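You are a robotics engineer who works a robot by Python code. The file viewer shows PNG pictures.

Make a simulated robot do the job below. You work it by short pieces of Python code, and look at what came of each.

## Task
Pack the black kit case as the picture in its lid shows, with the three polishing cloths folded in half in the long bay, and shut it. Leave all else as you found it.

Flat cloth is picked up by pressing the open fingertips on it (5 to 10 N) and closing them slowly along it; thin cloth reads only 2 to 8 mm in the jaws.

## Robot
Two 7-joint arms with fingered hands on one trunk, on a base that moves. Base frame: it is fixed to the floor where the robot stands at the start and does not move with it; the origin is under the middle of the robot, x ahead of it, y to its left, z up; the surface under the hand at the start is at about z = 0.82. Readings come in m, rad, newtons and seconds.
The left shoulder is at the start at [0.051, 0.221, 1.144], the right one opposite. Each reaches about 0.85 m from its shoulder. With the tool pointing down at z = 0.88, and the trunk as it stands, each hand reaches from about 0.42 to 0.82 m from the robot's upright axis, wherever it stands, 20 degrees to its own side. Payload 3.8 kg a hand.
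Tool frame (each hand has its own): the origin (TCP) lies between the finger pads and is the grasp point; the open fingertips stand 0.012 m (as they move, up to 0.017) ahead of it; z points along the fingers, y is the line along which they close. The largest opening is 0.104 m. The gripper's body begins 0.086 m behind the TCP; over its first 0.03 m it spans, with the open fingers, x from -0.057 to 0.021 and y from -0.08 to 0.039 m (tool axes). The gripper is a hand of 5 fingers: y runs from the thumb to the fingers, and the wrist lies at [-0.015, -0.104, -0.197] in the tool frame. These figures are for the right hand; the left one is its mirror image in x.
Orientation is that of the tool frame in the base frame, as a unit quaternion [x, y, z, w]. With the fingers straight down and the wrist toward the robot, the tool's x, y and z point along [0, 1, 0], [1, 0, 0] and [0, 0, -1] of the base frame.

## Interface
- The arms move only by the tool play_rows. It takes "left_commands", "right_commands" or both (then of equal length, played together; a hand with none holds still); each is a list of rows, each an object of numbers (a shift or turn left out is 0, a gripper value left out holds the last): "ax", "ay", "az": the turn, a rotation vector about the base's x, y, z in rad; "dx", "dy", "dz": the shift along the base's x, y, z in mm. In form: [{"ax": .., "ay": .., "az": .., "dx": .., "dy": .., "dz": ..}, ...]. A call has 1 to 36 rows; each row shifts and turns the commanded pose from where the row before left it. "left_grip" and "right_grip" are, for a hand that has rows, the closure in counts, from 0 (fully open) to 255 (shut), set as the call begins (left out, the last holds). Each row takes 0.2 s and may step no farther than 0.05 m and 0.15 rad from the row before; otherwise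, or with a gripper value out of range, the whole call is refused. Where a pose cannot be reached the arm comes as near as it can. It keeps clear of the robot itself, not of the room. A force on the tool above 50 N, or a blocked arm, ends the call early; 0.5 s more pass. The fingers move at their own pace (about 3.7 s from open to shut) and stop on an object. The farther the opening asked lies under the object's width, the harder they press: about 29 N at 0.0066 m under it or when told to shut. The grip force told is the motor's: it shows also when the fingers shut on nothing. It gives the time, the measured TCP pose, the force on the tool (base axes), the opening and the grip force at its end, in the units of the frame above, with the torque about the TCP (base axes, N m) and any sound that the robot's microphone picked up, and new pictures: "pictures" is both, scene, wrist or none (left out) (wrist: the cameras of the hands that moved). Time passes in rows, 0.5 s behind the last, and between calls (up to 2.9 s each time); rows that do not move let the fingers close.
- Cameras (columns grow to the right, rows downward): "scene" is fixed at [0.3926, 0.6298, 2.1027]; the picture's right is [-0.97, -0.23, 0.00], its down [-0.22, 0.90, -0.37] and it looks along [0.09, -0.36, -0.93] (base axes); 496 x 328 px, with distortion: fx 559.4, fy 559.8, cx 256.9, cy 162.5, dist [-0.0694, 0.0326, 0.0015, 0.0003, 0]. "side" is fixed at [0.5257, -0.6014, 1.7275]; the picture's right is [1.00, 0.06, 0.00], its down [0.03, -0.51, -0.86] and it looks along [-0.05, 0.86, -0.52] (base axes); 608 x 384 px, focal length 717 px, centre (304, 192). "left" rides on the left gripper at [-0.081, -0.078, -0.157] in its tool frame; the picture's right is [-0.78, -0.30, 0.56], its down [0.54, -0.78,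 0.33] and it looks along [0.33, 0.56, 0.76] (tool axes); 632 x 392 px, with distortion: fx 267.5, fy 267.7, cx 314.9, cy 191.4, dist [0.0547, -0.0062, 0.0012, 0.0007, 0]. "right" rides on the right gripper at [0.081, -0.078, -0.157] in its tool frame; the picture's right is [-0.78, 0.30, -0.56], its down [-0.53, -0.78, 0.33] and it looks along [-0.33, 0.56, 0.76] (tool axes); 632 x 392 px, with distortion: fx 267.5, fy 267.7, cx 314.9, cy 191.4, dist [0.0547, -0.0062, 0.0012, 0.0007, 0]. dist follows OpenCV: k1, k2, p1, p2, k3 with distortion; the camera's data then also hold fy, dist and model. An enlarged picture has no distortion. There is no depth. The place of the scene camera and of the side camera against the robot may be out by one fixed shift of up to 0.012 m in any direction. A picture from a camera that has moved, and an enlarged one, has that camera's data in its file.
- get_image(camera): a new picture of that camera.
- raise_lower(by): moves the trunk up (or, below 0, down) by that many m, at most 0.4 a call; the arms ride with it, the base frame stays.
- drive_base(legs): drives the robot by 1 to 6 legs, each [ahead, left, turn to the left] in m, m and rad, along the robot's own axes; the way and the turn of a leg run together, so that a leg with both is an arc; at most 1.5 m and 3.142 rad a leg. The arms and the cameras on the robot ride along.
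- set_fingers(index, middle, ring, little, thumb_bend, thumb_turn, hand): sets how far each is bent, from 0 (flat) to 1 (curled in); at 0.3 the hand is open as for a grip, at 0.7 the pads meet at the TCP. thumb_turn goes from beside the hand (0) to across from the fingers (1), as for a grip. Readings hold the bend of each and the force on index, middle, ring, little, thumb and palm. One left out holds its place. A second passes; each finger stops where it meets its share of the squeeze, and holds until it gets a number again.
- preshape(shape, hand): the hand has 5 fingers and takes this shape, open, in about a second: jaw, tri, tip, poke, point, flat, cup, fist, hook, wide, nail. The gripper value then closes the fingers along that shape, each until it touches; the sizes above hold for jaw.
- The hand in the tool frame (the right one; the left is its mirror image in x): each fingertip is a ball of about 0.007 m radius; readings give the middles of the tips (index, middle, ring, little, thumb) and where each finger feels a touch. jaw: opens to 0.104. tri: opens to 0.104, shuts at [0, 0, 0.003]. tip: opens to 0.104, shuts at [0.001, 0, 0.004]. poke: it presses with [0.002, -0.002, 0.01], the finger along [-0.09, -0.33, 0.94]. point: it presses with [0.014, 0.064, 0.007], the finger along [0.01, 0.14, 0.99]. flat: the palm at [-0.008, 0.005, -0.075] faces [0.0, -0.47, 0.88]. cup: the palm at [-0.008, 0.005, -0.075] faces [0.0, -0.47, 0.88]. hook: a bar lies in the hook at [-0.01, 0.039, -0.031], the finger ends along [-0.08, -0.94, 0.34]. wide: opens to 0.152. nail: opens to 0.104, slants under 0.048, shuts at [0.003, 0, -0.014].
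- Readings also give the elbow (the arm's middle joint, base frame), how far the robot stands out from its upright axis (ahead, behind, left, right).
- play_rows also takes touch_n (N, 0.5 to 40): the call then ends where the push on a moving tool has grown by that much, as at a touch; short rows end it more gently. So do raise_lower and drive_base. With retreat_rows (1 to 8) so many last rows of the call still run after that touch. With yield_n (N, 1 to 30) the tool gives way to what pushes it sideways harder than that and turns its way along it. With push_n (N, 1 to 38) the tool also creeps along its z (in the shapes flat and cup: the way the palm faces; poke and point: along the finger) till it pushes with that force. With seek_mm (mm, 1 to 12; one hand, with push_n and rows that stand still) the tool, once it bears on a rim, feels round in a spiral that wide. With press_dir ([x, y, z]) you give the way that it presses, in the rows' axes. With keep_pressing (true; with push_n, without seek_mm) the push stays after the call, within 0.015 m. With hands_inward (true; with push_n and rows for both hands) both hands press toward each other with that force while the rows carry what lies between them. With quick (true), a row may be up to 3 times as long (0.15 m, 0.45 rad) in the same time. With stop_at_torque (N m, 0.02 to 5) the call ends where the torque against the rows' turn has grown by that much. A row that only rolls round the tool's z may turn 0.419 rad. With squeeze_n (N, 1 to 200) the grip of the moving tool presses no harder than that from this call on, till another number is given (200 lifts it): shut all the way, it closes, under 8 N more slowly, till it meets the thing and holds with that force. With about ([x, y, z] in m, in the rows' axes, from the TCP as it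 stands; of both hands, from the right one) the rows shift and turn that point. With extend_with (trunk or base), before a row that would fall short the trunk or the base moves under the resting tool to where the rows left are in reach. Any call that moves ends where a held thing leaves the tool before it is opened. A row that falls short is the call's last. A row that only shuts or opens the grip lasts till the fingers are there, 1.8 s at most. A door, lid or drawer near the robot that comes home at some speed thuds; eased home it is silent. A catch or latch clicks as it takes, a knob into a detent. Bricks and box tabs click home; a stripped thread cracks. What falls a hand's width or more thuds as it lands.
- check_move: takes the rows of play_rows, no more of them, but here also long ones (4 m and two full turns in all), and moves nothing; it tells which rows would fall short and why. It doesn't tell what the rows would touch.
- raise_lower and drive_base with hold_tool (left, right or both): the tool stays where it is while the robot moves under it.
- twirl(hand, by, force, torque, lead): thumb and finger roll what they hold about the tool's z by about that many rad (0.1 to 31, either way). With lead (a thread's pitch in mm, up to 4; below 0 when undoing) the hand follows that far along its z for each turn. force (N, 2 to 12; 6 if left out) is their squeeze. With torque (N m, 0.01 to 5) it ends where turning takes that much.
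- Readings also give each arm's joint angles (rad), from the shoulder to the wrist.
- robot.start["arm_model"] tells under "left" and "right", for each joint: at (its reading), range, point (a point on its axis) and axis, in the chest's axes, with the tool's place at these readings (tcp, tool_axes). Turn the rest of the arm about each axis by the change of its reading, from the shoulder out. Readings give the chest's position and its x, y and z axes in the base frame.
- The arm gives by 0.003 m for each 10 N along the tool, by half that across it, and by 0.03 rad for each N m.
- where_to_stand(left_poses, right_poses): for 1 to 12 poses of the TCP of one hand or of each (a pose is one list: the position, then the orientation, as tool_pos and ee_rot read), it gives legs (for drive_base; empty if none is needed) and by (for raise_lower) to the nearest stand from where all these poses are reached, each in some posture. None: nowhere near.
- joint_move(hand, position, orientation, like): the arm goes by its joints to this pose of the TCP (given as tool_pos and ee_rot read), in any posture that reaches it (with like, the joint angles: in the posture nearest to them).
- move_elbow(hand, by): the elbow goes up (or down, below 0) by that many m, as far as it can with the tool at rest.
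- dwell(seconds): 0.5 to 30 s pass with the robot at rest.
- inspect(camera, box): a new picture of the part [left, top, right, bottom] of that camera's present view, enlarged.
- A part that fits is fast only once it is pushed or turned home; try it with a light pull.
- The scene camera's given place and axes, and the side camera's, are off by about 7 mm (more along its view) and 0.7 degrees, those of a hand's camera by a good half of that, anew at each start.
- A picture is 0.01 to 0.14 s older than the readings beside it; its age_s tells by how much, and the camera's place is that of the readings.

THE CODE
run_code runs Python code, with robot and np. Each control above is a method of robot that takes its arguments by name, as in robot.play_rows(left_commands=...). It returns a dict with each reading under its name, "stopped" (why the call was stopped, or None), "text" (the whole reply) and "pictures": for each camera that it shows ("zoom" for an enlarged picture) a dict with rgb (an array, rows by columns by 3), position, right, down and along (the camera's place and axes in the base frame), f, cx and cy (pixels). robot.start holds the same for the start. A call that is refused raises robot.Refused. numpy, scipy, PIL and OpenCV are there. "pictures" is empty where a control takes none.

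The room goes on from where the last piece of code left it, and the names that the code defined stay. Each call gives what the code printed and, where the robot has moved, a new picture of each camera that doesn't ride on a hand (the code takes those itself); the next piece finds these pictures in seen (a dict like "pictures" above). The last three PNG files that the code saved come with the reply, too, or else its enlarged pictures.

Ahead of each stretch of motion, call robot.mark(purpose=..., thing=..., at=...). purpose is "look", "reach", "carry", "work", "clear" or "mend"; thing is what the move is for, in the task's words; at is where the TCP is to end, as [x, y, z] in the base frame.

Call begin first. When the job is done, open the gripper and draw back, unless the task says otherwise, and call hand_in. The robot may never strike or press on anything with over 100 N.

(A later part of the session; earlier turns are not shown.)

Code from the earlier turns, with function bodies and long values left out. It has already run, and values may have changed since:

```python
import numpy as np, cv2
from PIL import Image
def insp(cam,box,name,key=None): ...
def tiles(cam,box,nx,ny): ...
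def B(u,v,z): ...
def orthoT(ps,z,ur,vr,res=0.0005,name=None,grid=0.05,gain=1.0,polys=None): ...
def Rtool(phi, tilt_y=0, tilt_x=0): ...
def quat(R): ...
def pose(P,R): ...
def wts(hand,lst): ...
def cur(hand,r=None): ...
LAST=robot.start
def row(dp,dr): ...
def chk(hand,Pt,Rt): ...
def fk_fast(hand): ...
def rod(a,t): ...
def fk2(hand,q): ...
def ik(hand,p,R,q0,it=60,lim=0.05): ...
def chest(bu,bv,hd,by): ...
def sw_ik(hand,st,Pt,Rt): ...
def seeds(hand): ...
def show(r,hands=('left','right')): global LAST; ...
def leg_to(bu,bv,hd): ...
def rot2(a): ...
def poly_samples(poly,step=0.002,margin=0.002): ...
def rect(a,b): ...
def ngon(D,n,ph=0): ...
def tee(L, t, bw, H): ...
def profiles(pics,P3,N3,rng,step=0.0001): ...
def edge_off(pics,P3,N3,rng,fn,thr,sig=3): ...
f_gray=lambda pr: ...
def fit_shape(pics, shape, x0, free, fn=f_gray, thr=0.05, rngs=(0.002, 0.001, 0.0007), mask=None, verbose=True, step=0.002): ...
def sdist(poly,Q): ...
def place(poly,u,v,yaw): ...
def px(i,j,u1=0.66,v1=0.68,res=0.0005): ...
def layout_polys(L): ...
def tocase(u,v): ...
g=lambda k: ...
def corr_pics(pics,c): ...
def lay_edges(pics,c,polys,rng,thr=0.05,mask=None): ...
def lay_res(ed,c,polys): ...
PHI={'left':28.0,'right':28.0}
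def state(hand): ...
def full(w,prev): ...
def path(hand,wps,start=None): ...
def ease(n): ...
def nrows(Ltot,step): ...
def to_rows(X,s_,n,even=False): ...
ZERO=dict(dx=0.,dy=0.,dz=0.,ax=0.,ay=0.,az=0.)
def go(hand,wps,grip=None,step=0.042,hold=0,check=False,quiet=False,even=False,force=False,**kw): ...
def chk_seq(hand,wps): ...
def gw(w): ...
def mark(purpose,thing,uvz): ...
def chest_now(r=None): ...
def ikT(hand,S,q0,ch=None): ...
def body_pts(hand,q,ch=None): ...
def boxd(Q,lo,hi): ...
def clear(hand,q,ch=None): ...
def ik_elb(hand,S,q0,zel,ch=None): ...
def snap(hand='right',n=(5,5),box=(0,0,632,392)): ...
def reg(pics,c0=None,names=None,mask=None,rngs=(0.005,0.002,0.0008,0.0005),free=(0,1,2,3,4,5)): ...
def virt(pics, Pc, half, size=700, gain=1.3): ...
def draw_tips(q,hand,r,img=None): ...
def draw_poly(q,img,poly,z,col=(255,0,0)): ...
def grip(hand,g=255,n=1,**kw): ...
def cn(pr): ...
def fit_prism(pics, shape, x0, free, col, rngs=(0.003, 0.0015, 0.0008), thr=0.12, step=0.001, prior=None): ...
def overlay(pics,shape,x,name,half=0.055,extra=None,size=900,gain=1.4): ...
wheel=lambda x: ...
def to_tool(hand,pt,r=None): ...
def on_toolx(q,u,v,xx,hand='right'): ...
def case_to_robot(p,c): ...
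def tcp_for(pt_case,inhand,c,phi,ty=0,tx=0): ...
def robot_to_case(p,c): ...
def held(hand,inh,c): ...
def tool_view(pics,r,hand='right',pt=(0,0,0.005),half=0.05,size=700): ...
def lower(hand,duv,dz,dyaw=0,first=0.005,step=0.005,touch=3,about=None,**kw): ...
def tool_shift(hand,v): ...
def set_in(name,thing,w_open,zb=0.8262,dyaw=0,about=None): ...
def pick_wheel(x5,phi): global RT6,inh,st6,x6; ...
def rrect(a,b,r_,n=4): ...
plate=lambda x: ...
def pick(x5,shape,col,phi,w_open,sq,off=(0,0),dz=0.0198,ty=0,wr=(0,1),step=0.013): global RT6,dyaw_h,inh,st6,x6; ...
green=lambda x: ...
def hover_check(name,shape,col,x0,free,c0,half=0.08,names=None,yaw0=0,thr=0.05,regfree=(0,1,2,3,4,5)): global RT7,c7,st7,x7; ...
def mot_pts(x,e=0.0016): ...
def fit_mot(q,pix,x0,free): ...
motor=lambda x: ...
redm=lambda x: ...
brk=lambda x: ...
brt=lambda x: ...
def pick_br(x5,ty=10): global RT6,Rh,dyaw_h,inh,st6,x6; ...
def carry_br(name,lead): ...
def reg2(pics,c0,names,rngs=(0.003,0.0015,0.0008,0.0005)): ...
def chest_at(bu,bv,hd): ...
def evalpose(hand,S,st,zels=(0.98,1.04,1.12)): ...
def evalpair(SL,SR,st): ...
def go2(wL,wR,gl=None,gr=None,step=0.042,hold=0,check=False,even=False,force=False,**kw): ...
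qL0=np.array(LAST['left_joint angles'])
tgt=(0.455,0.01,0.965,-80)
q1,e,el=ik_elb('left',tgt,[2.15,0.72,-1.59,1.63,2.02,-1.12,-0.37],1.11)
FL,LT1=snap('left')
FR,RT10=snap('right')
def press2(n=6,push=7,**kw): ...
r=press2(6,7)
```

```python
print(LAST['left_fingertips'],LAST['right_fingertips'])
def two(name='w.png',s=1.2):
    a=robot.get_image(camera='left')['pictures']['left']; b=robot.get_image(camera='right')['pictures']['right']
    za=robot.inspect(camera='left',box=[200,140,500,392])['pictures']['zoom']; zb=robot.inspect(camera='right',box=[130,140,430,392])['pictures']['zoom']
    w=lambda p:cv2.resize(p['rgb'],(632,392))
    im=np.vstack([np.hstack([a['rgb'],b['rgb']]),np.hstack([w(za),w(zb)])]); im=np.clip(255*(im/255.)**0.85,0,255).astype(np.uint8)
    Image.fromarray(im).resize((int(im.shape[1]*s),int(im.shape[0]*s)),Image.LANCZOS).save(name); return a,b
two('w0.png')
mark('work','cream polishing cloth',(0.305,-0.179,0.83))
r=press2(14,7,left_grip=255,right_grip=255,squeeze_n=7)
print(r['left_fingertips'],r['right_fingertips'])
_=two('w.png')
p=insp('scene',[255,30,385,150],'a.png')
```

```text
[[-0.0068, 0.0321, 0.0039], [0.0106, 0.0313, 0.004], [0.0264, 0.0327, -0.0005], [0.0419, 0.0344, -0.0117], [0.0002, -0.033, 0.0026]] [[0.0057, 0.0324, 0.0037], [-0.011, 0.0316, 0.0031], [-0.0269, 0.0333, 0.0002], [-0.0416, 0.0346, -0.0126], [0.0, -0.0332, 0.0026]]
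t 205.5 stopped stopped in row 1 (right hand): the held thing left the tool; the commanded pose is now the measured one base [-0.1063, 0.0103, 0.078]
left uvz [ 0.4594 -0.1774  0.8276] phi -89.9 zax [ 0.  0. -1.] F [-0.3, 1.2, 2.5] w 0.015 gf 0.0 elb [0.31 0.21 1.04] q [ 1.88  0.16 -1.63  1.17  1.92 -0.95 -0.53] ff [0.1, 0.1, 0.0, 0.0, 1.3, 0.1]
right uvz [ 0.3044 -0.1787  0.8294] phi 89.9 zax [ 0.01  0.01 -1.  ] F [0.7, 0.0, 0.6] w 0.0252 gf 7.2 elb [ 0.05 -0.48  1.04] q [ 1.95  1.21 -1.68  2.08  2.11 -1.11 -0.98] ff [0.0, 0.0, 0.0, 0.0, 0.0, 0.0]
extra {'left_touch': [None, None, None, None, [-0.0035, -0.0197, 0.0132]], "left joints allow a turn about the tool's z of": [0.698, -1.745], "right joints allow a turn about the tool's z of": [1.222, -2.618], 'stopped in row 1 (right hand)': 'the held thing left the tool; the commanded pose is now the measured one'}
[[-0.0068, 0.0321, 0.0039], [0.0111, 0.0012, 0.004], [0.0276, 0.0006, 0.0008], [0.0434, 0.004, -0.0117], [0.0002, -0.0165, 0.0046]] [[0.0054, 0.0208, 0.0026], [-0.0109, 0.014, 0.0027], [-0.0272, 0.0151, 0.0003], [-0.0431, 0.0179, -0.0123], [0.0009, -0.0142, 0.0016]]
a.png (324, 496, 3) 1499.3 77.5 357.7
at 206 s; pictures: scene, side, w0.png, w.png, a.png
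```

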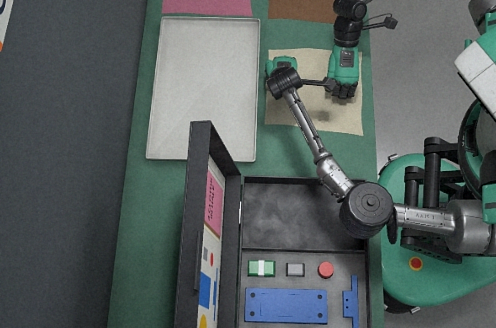

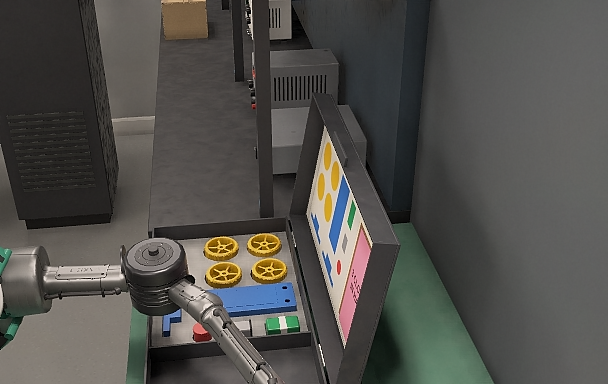

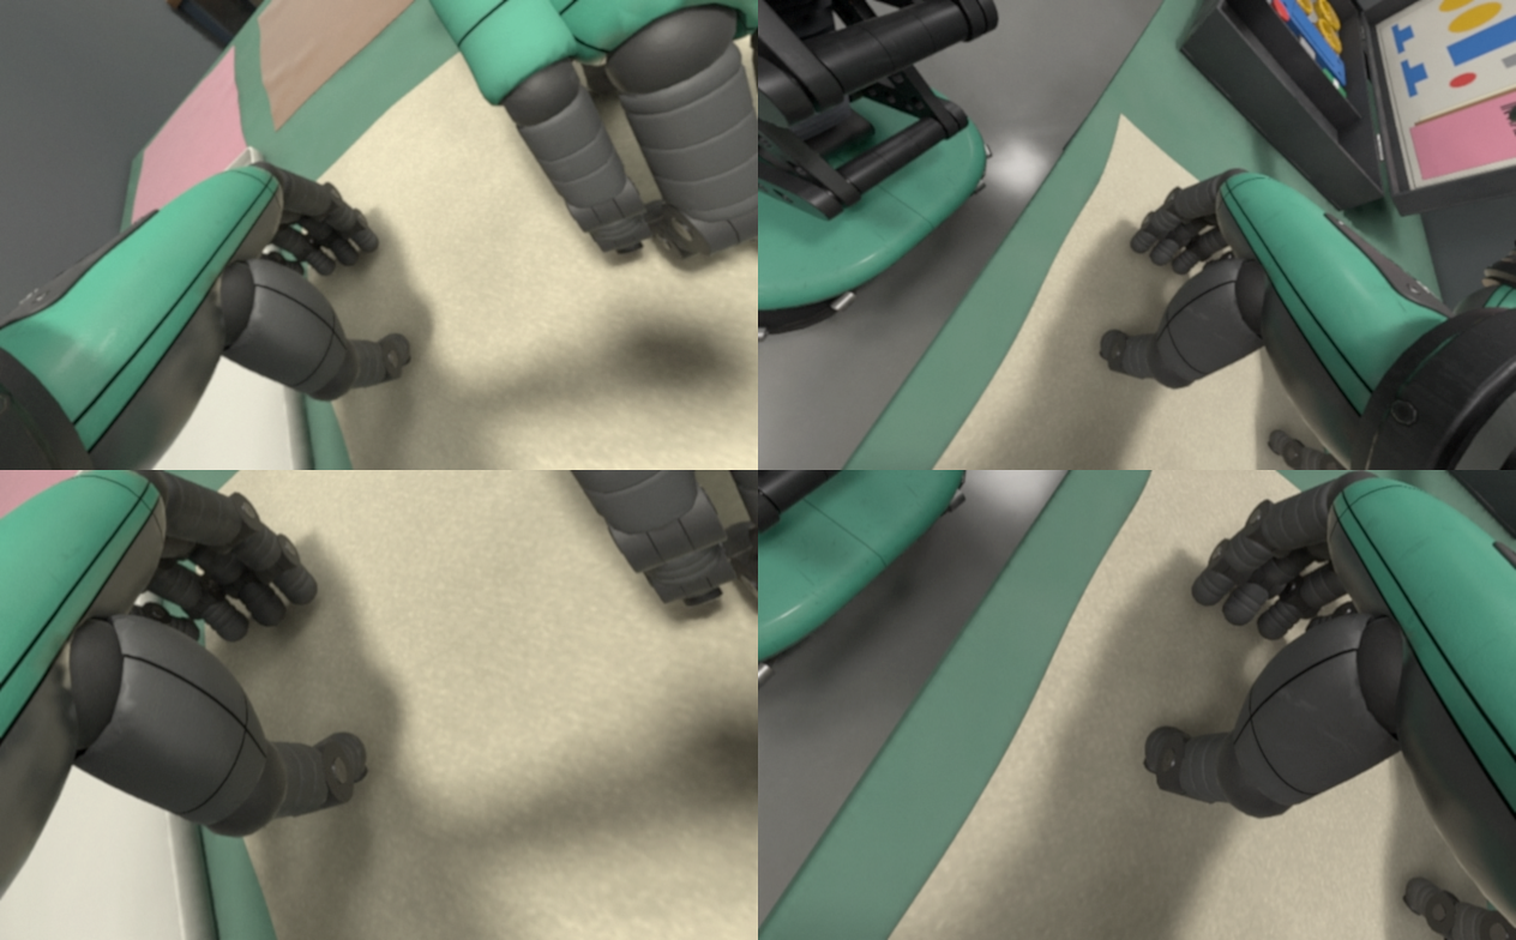

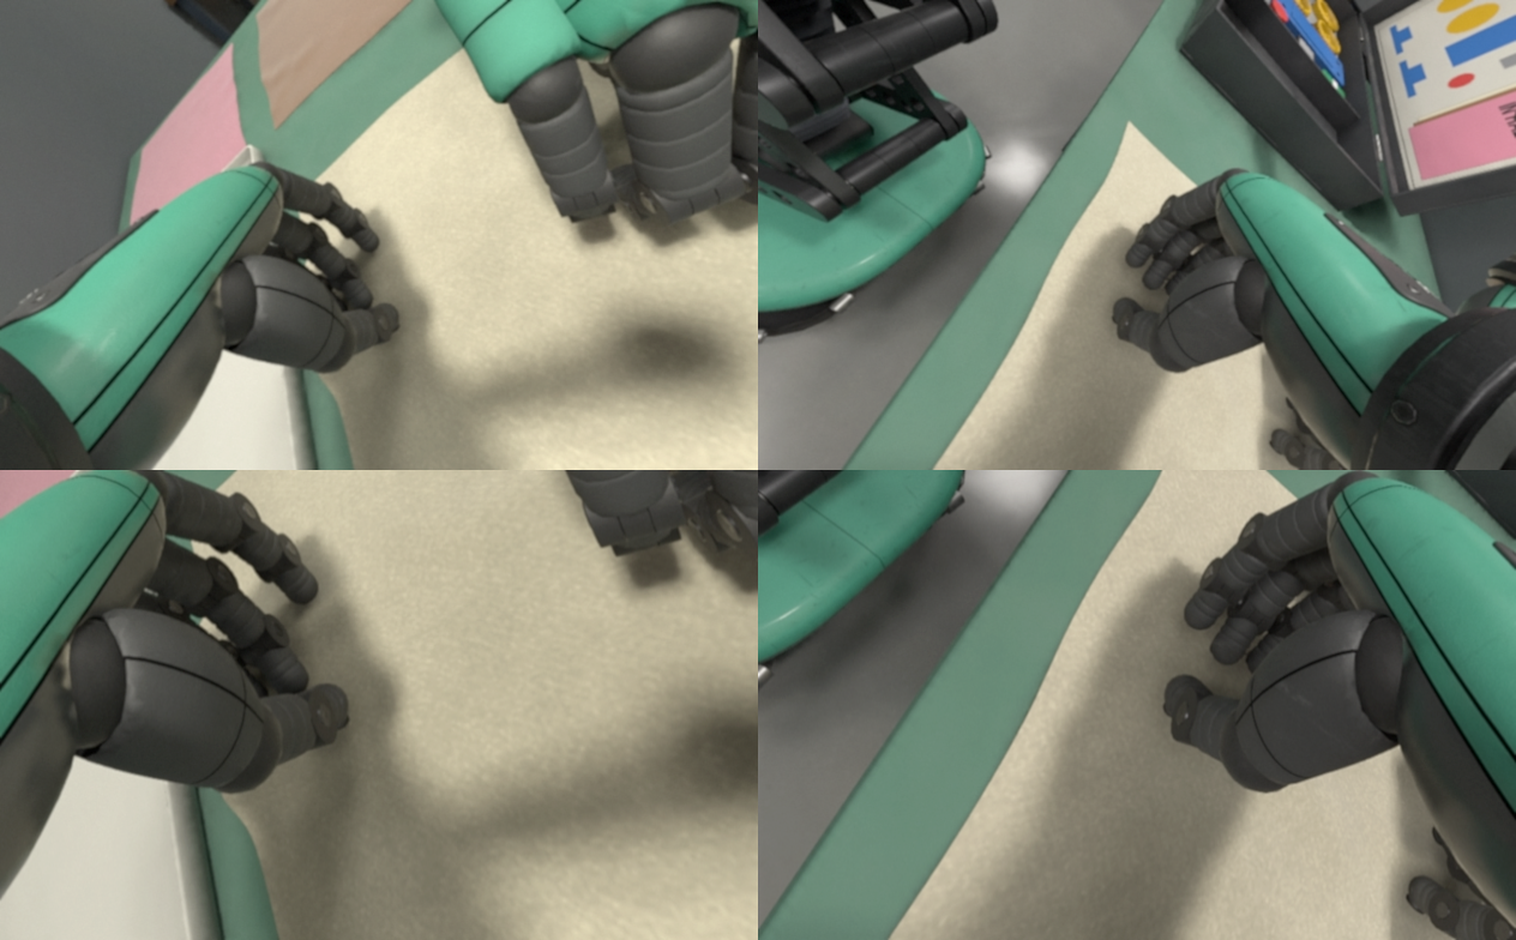

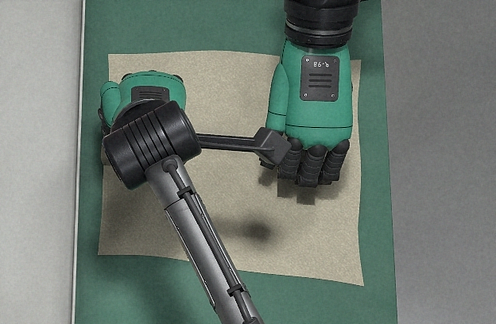

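```python
FL,LT2=snap('left'); FR,RT11=snap('right')
qa=virt(LT2,cur('left')[0],0.07,750,1.0); qb=virt(RT11,cur('right')[0],0.07,750,1.0)
def enh(im):
    lab=cv2.cvtColor(im,cv2.COLOR_RGB2LAB); lab[...,0]=cv2.createCLAHE(2.5,(3,3)).apply(lab[...,0]); return cv2.cvtColor(lab,cv2.COLOR_LAB2RGB)
Image.fromarray(np.hstack([enh(qa['rgb']),enh(qb['rgb'])])).save('a.png')
_=orthoT(LT2,0.821,(0.2,0.56),(-0.4,0.02),0.0006,'o.png',gain=1.2)
_=orthoT(RT11,0.821,(0.2,0.56),(-0.4,0.02),0.0006,'o2.png',gain=1.2)
```

```text
at 207 s; pictures: a.png, o.png, o2.png
```

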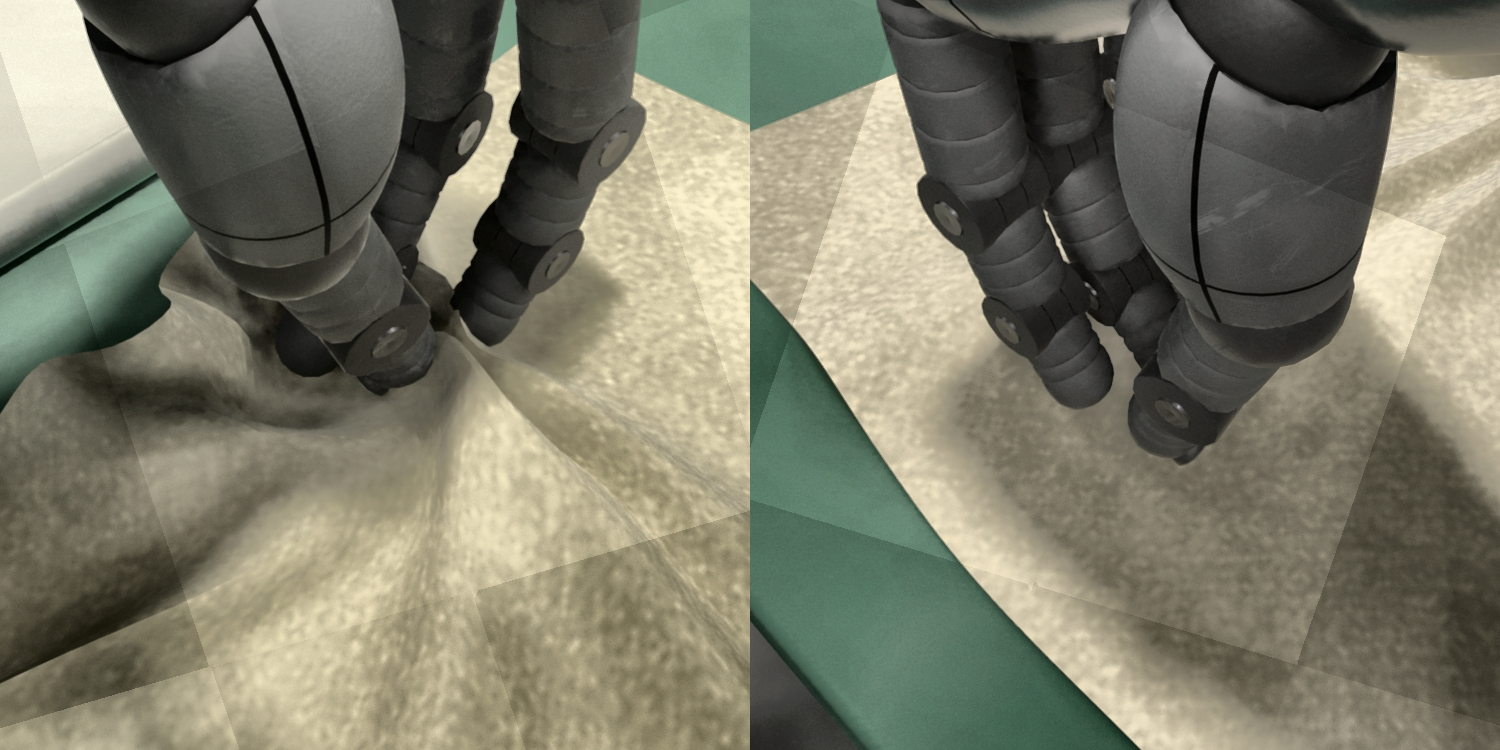

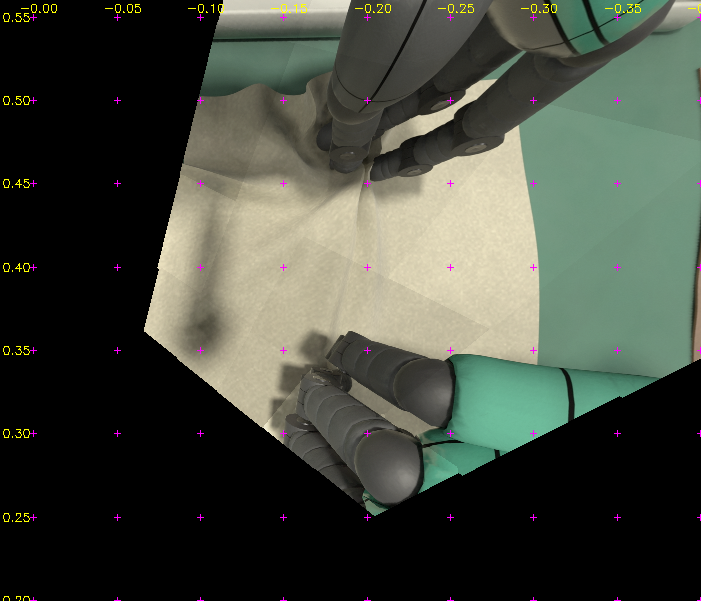

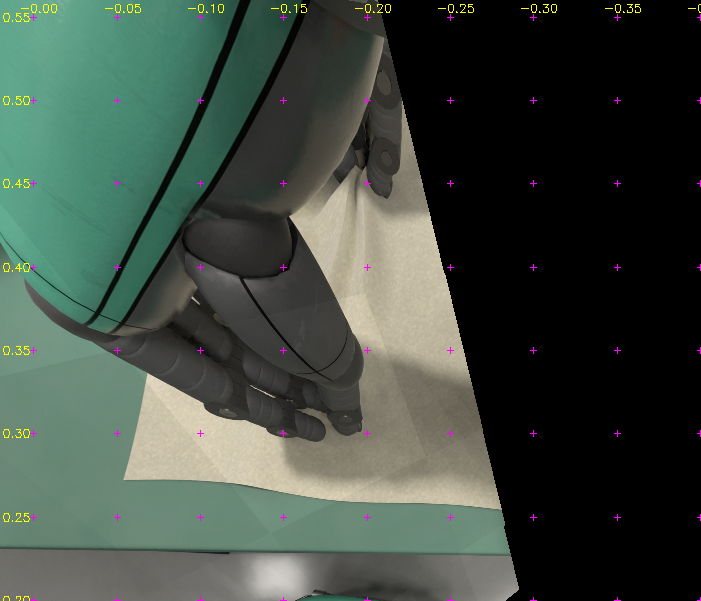

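```python
r=robot.get_image(camera='scene'); print(r['text'])
p=insp('scene',[255,30,385,150],'a.png')
_=two('w.png')
```

```text
taken
a.png (324, 496, 3) 1499.3 77.5 357.7
at 207 s; pictures: a.png, w.png
```

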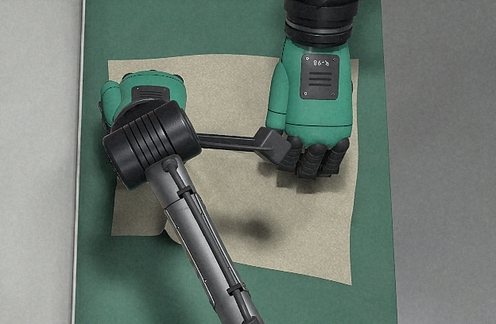

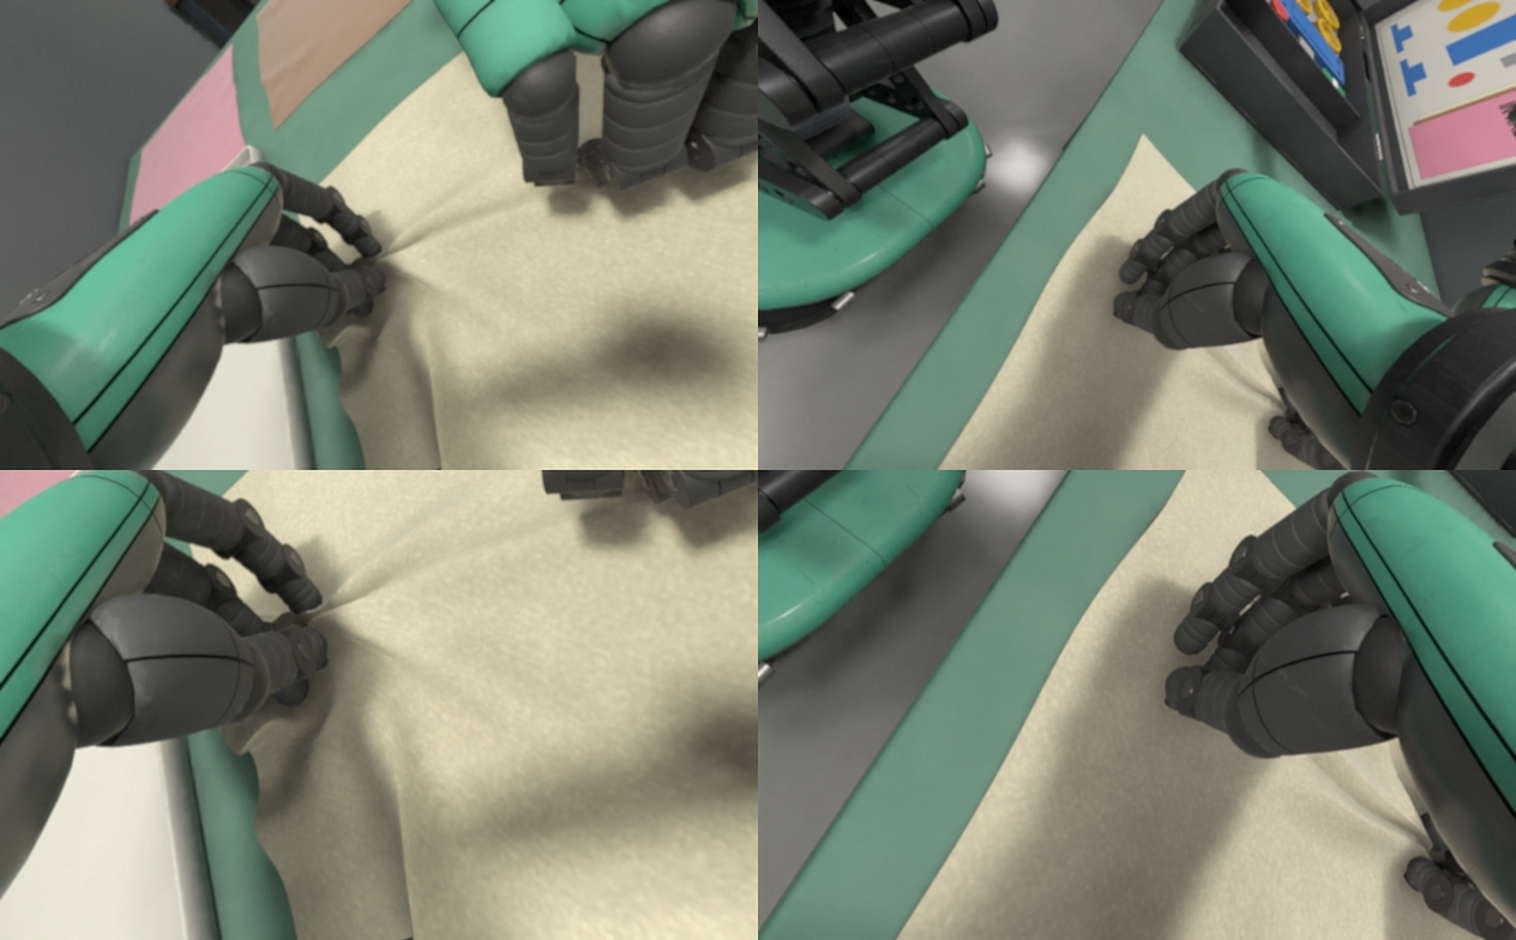

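```python
mark('mend','cream polishing cloth',(0.308,-0.182,0.83))
rl=[ZERO]*2; rr=[row(B(0.001,-0.001,0.005),np.zeros(3)),row(B(0.002,-0.002,0.003),np.zeros(3))]
r=robot.play_rows(left_commands=rl,right_commands=rr,left_grip=255,squeeze_n=200); show(r); print(r['left_fingertips'],r['right_fingertips'])
r=grip('right',gw(0.04)); show(r,('left',)); print(r['left_fingertips'])
_=two('w.png')
```

```text
t 207.7 stopped None base [-0.1063, 0.0104, 0.078]
left uvz [ 0.4597 -0.1769  0.827 ] phi -89.9 zax [ 0. -0. -1.] F [-0.5, 0.2, 1.3] w 0.0 gf 29.5 elb [0.31 0.21 1.04] q [ 1.88  0.16 -1.63  1.17  1.92 -0.95 -0.53] ff [0.1, 0.0, 0.0, 0.0, 0.0, 0.1]
right uvz [ 0.3078 -0.181   0.8368] phi 89.9 zax [ 0.01  0.01 -1.  ] F [0.1, 0.0, 0.6] w 0.0 gf 28.8 elb [ 0.06 -0.48  1.04] q [ 1.95  1.21 -1.67  2.06  2.12 -1.13 -0.98] ff [0.0, 0.0, 0.1, 0.0, 0.0, 0.0]
extra {"left joints allow a turn about the tool's z of": [0.698, -1.745], "right joints allow a turn about the tool's z of": [1.222, -2.618]}
[[-0.0058, 0.025, 0.0024], [0.0105, -0.0065, 0.0008], [0.027, 0.0057, -0.0007], [0.0424, 0.0079, -0.0123], [-0.0009, 0.0121, -0.0007]] [[0.0061, 0.0014, 0.0042], [-0.0099, -0.0024, 0.0024], [-0.0268, 0.0003, 0.0007], [-0.0427, 0.0018, -0.0115], [0.0001, -0.0026, 0.0004]]
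t 209.0 stopped None base [-0.1064, 0.0103, 0.078]
right uvz [ 0.3079 -0.1812  0.8365] phi 89.9 zax [ 0.01  0.01 -1.  ] F [0.2, 0.0, 0.5] w 0.0398 gf 0.1 elb [ 0.06 -0.48  1.04] q [ 1.95  1.21 -1.67  2.06  2.12 -1.13 -0.98] ff [0.1, 0.0, 0.1, 0.1, 0.0, 0.0]
extra {'left_mean force': [-0.36, 0.5, 1.49], 'right_mean force': [0.11, 0.08, 0.5], "right joints allow a turn about the tool's z of": [1.222, -2.618]}
tips [[0.0066, 0.0269, 0.0036], [-0.0126, 0.0276, 0.0043], [-0.0271, 0.0269, -0.0001], [-0.0427, 0.0303, -0.0118], [0.0002, -0.0292, 0.0025]]
t 209.0 stopped None base [-0.1064, 0.0103, 0.078]
left uvz [ 0.4595 -0.1772  0.827 ] phi -89.9 zax [ 0. -0. -1.] F [-0.3, 0.6, 1.6] w 0.0 gf 29.6 elb [0.31 0.21 1.04] q [ 1.88  0.16 -1.63  1.17  1.92 -0.95 -0.53] ff [0.0, 0.1, 0.0, 0.0, 0.0, 0.0]
extra {'left_mean force': [-0.36, 0.5, 1.49], 'right_mean force': [0.11, 0.08, 0.5], "right joints allow a turn about the tool's z of": [1.222, -2.618]}
[[-0.0058, 0.025, 0.0024], [0.0105, -0.0065, 0.0008], [0.027, 0.0057, -0.0007], [0.0424, 0.0079, -0.0123], [-0.0009, 0.0121, -0.0007]]
at 209 s; pictures: scene, side, w.png
```

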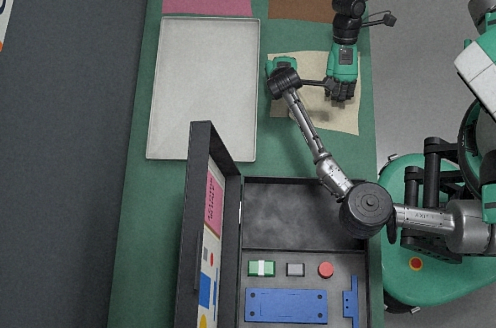

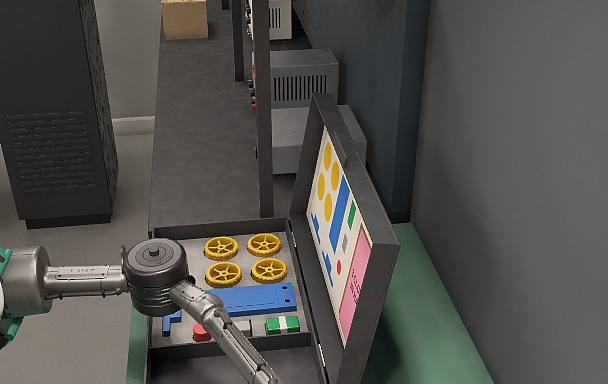

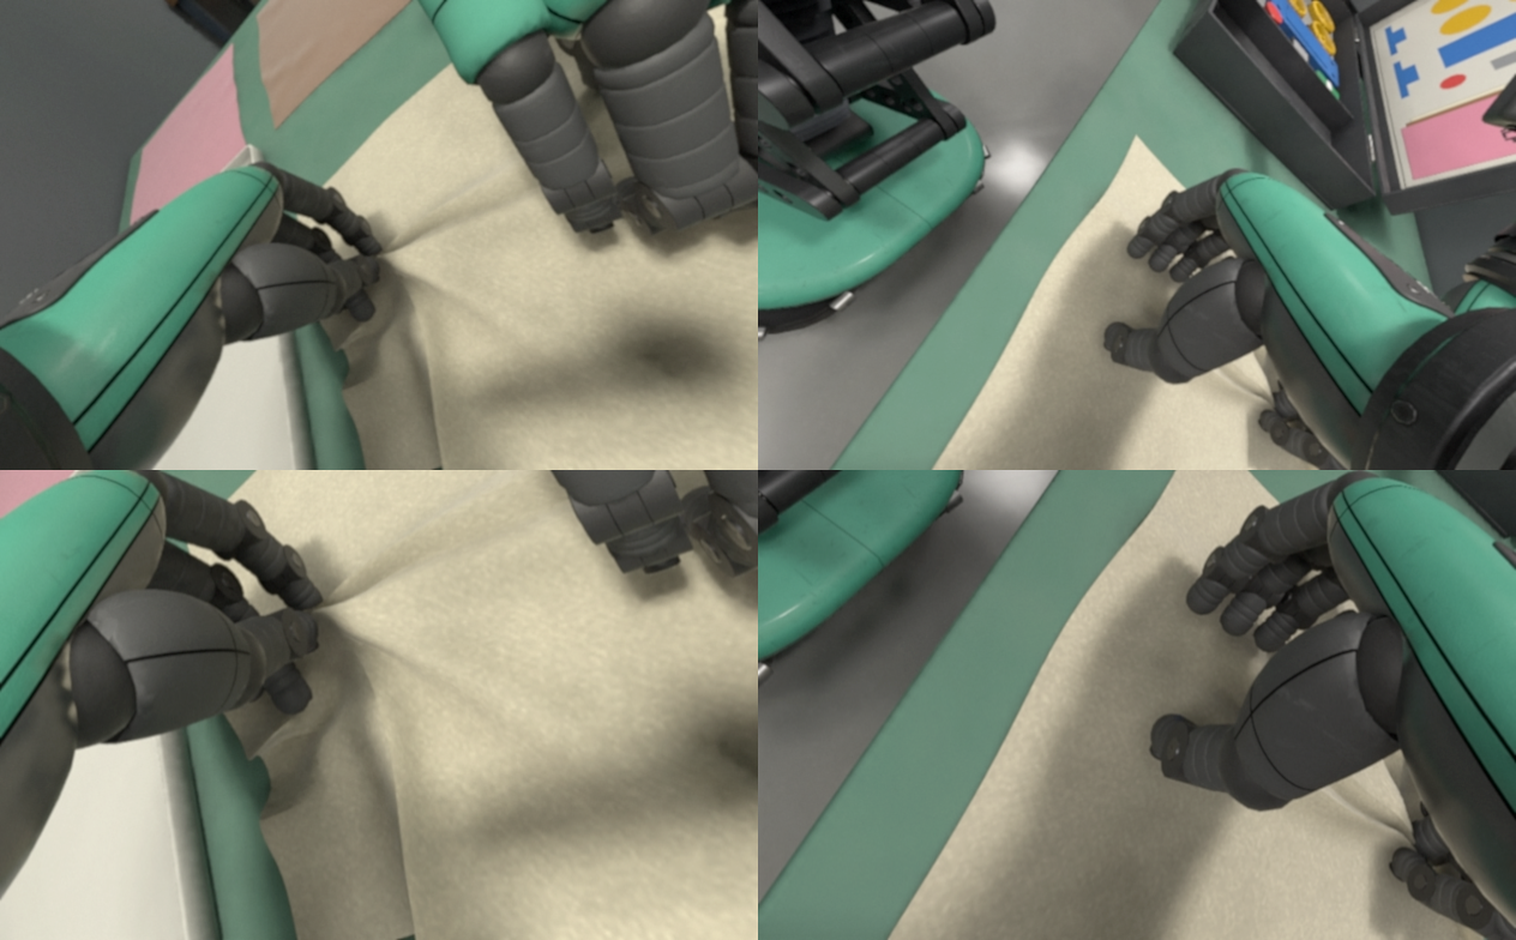

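```python
mark('reach','cream polishing cloth',(0.308,-0.182,0.83))
r=robot.play_rows(right_commands=[row(B(0,-0.0005,-0.003),np.zeros(3))]+[ZERO]*4,push_n=7); show(r,('right',)); print(r['right_fingertips'])
mark('work','cream polishing cloth',(0.308,-0.182,0.83))
r=robot.play_rows(right_commands=[ZERO]*4,right_grip=255,push_n=7); show(r); print(r['right_fingertips'])
_=two('w.png')
```

```text
t 210.5 stopped None base [-0.1063, 0.0103, 0.078]
right uvz [ 0.3087 -0.1821  0.8302] phi 89.9 zax [ 0.01  0.   -1.  ] F [-0.1, -0.8, 7.9] w 0.0412 gf 0.0 elb [ 0.06 -0.48  1.04] q [ 1.94  1.21 -1.68  2.06  2.11 -1.12 -0.99] ff [0.0, 0.0, 0.0, 0.1, 0.3, 0.1]
extra {'left_mean force': [-0.07, 0.25, 1.31], 'right_mean force': [-0.23, -0.43, 6.22], "right joints allow a turn about the tool's z of": [1.222, -2.618]}
[[0.0051, 0.0275, 0.0031], [-0.0126, 0.0276, 0.0043], [-0.0271, 0.0269, -0.0001], [-0.0427, 0.0303, -0.0118], [-0.0005, -0.027, 0.0024]]
t 213.5 stopped None base [-0.1064, 0.0103, 0.078]
left uvz [ 0.4583 -0.1774  0.8274] phi -90.0 zax [ 0. -0. -1.] F [-1.3, -0.1, 1.1] w 0.0 gf 28.7 elb [0.31 0.21 1.04] q [ 1.88  0.16 -1.63  1.17  1.92 -0.95 -0.53] ff [0.0, 0.1, 0.0, 0.1, 0.1, 0.1]
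right uvz [ 0.3081 -0.182   0.8289] phi 89.9 zax [ 0.01  0.01 -1.  ] F [1.6, -0.3, 8.3] w 0.0012 gf 28.8 elb [ 0.06 -0.48  1.04] q [ 1.93  1.21 -1.67  2.06  2.11 -1.12 -0.99] ff [0.1, 0.1, 0.0, 0.0, 0.0, 0.0]
extra {'left_mean force': [-0.6, 0.14, 1.15], 'right_mean force': [0.79, -0.31, 6.04], "right joints allow a turn about the tool's z of": [1.222, -2.618]}
[[0.0053, 0.0056, 0.003], [-0.0095, -0.0011, 0.0023], [-0.0275, 0.0004, 0.0012], [-0.0421, 0.0021, -0.0117], [0.0019, -0.0071, -0.0006]]
at 214 s; pictures: scene, side, w.png
```

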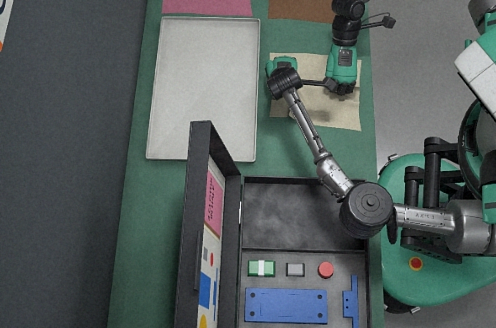

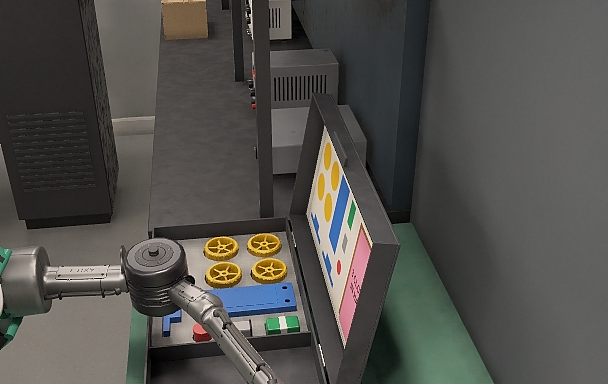

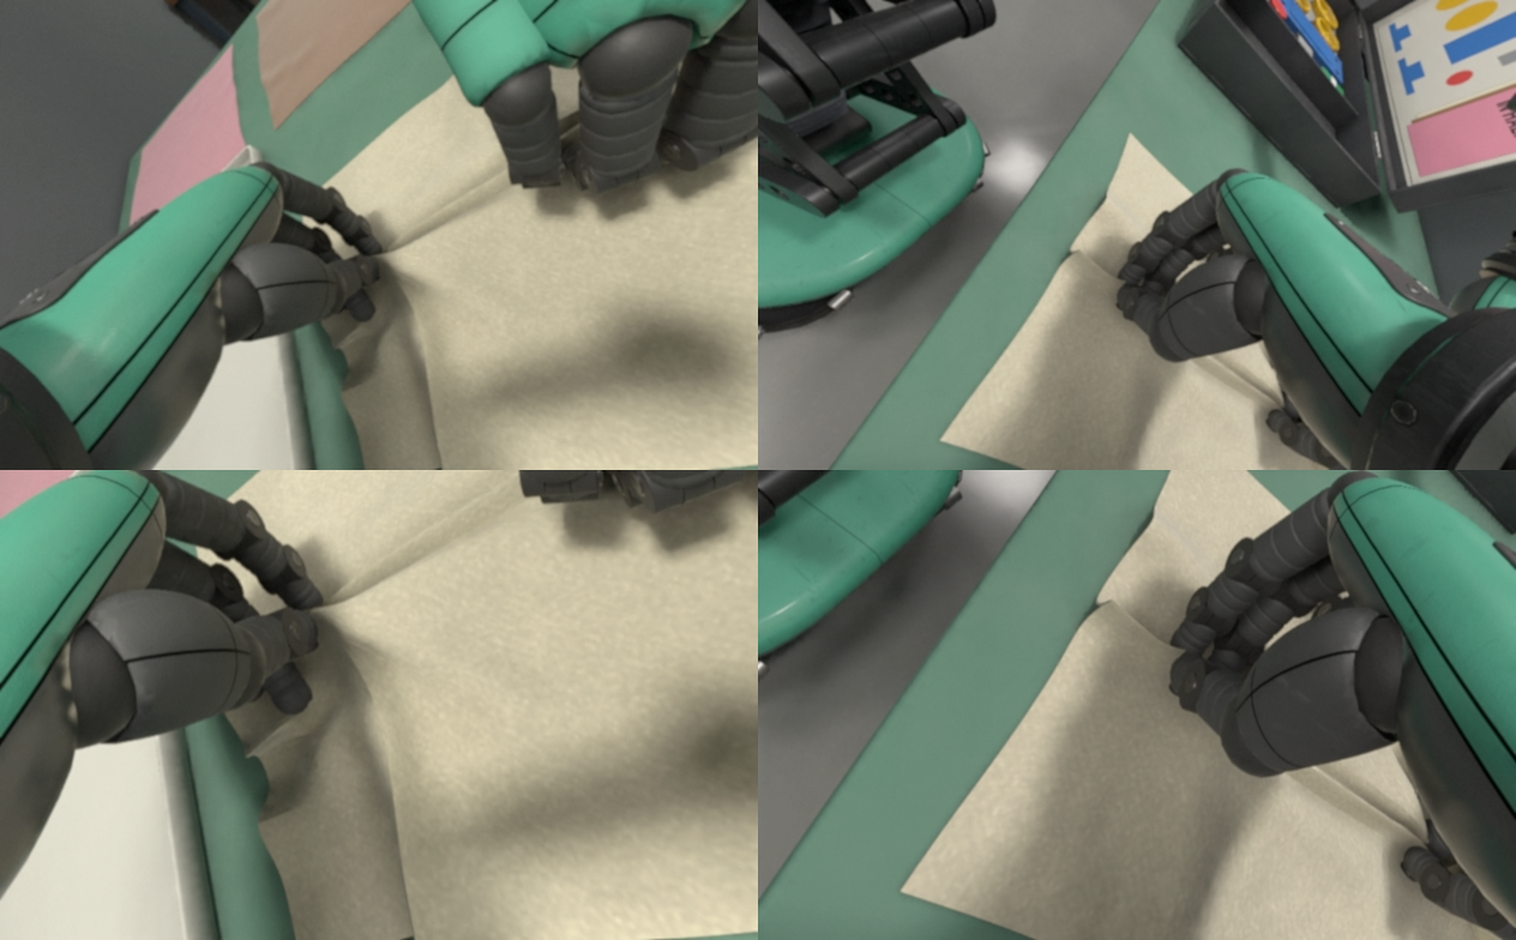

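```python
mark('carry','cream polishing cloth',(0.345,0.205,0.85))
r=go2([(0.458,-0.175,0.86,-90),(0.457,-0.164,0.96,-90)],[(0.308,-0.182,0.862,90),(0.308,-0.182,0.962,90)],step=0.016)
print(r['left_fingertips'],r['right_fingertips'])
_=two('w.png')
p=insp('scene',[235,10,395,160],'a.png')
```

```text
t 216.1 stopped None base [-0.1064, 0.0103, 0.078]
left uvz [ 0.4579 -0.1644  0.9593] phi -90.0 zax [ 0. -0. -1.] F [-1.4, -0.2, 0.3] w 0.0 gf 28.7 elb [0.3  0.22 1.1 ] q [ 2.06  0.17 -1.51  1.13  2.01 -1.17 -0.49] ff [0.0, 0.0, 0.0, 0.1, 0.0, 0.0]
right uvz [ 0.3086 -0.182   0.9588] phi 89.9 zax [ 0.  0. -1.] F [1.7, 0.4, 0.1] w 0.0 gf 29.0 elb [ 0.07 -0.47  1.07] q [ 2.13  1.15 -1.52  1.97  2.28 -1.37 -0.84] ff [0.0, 0.0, 0.0, 0.0, 0.0, 0.0]
extra {"left joints allow a turn about the tool's z of": [0.524, -1.92], "right joints allow a turn about the tool's z of": [4.014, -2.269]}
[[-0.0073, 0.0249, 0.0029], [0.0094, -0.0066, 0.0001], [0.027, 0.0057, -0.0007], [0.0424, 0.0079, -0.0123], [-0.0004, 0.0134, -0.0026]] [[0.0057, 0.0048, 0.004], [-0.0093, -0.0006, 0.0041], [-0.0275, 0.0004, 0.0012], [-0.0421, 0.0021, -0.0117], [0.0016, -0.0061, 0.001]]
a.png (324, 496, 3) 1198.1 122.2 329.6
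at 217 s; pictures: scene, side, w.png, a.png
```

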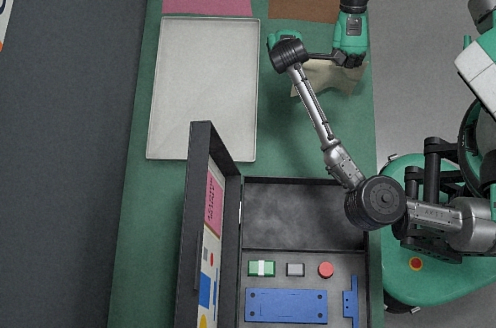

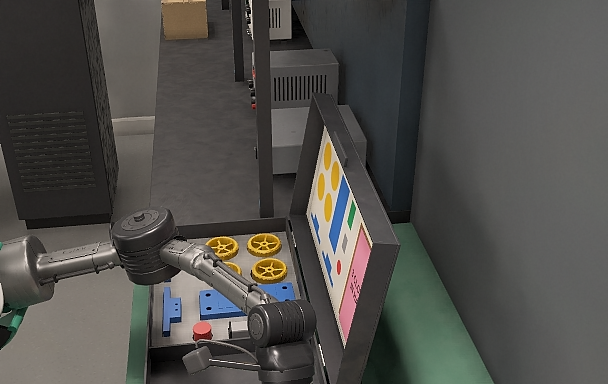

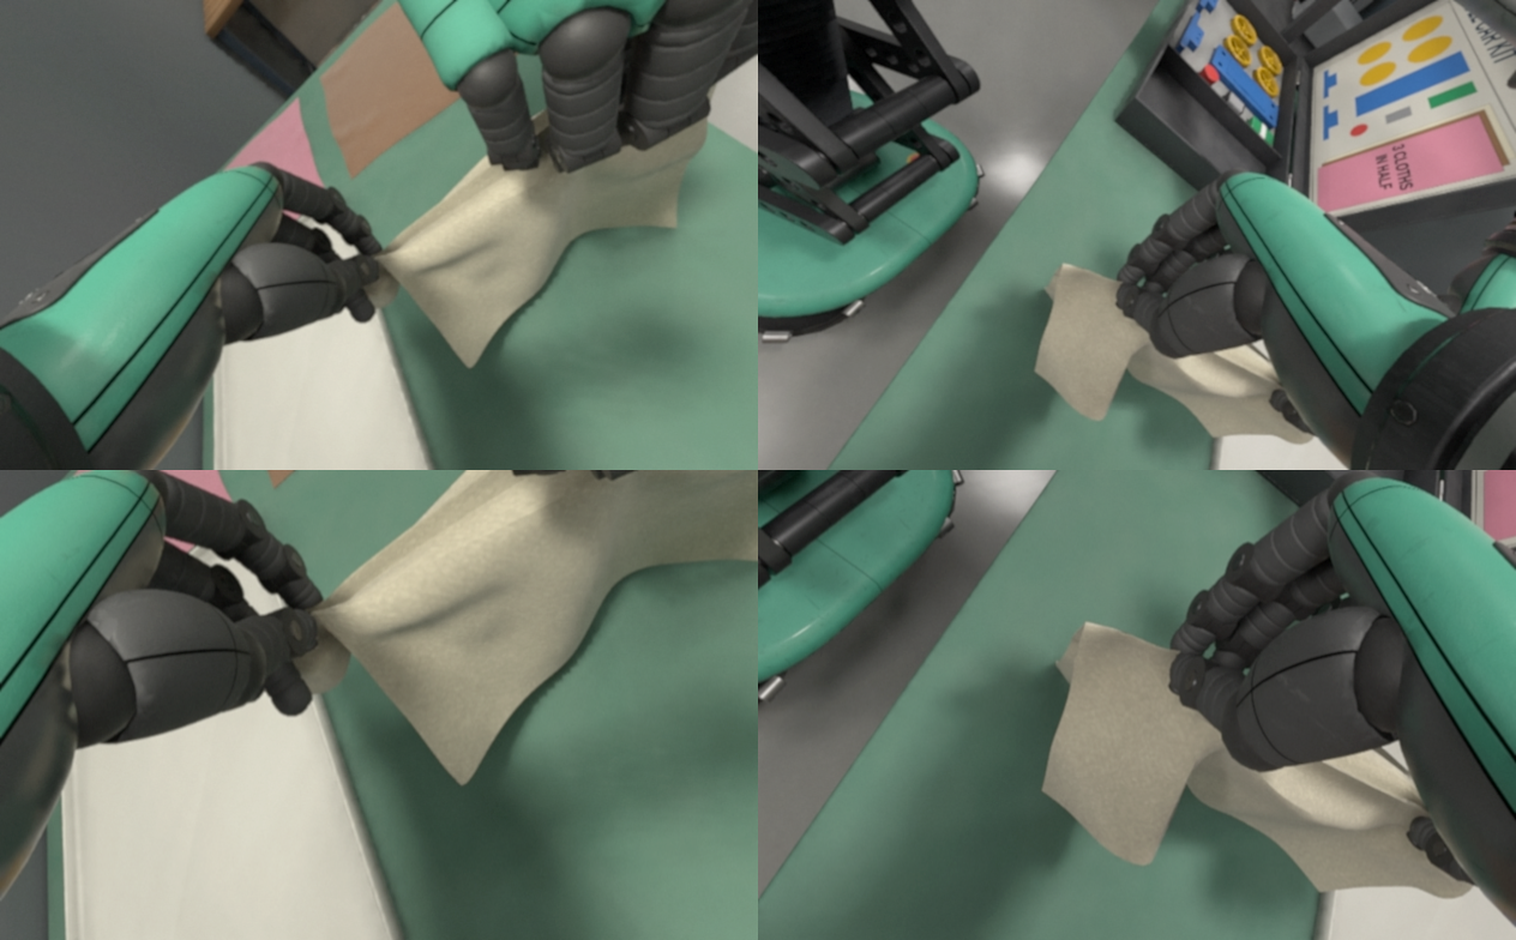

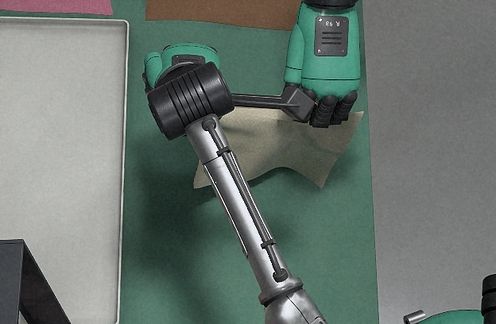

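```python
FL,LT3=snap('left'); FR,RT12=snap('right')
qa=virt(LT3,B(0.40,-0.18,0.90),0.15,750,1.1); qb=virt(RT12,B(0.36,-0.18,0.90),0.15,750,1.1)
Image.fromarray(np.hstack([qa['rgb'],qb['rgb']])).save('a.png')
SS=tiles('scene',[270,20,380,110],2,2); qs=virt(SS,B(0.385,-0.18,0.90),0.16,900,1.3); Image.fromarray(qs['rgb']).save('b.png')
```

```text
at 217 s; pictures: a.png, b.png
```

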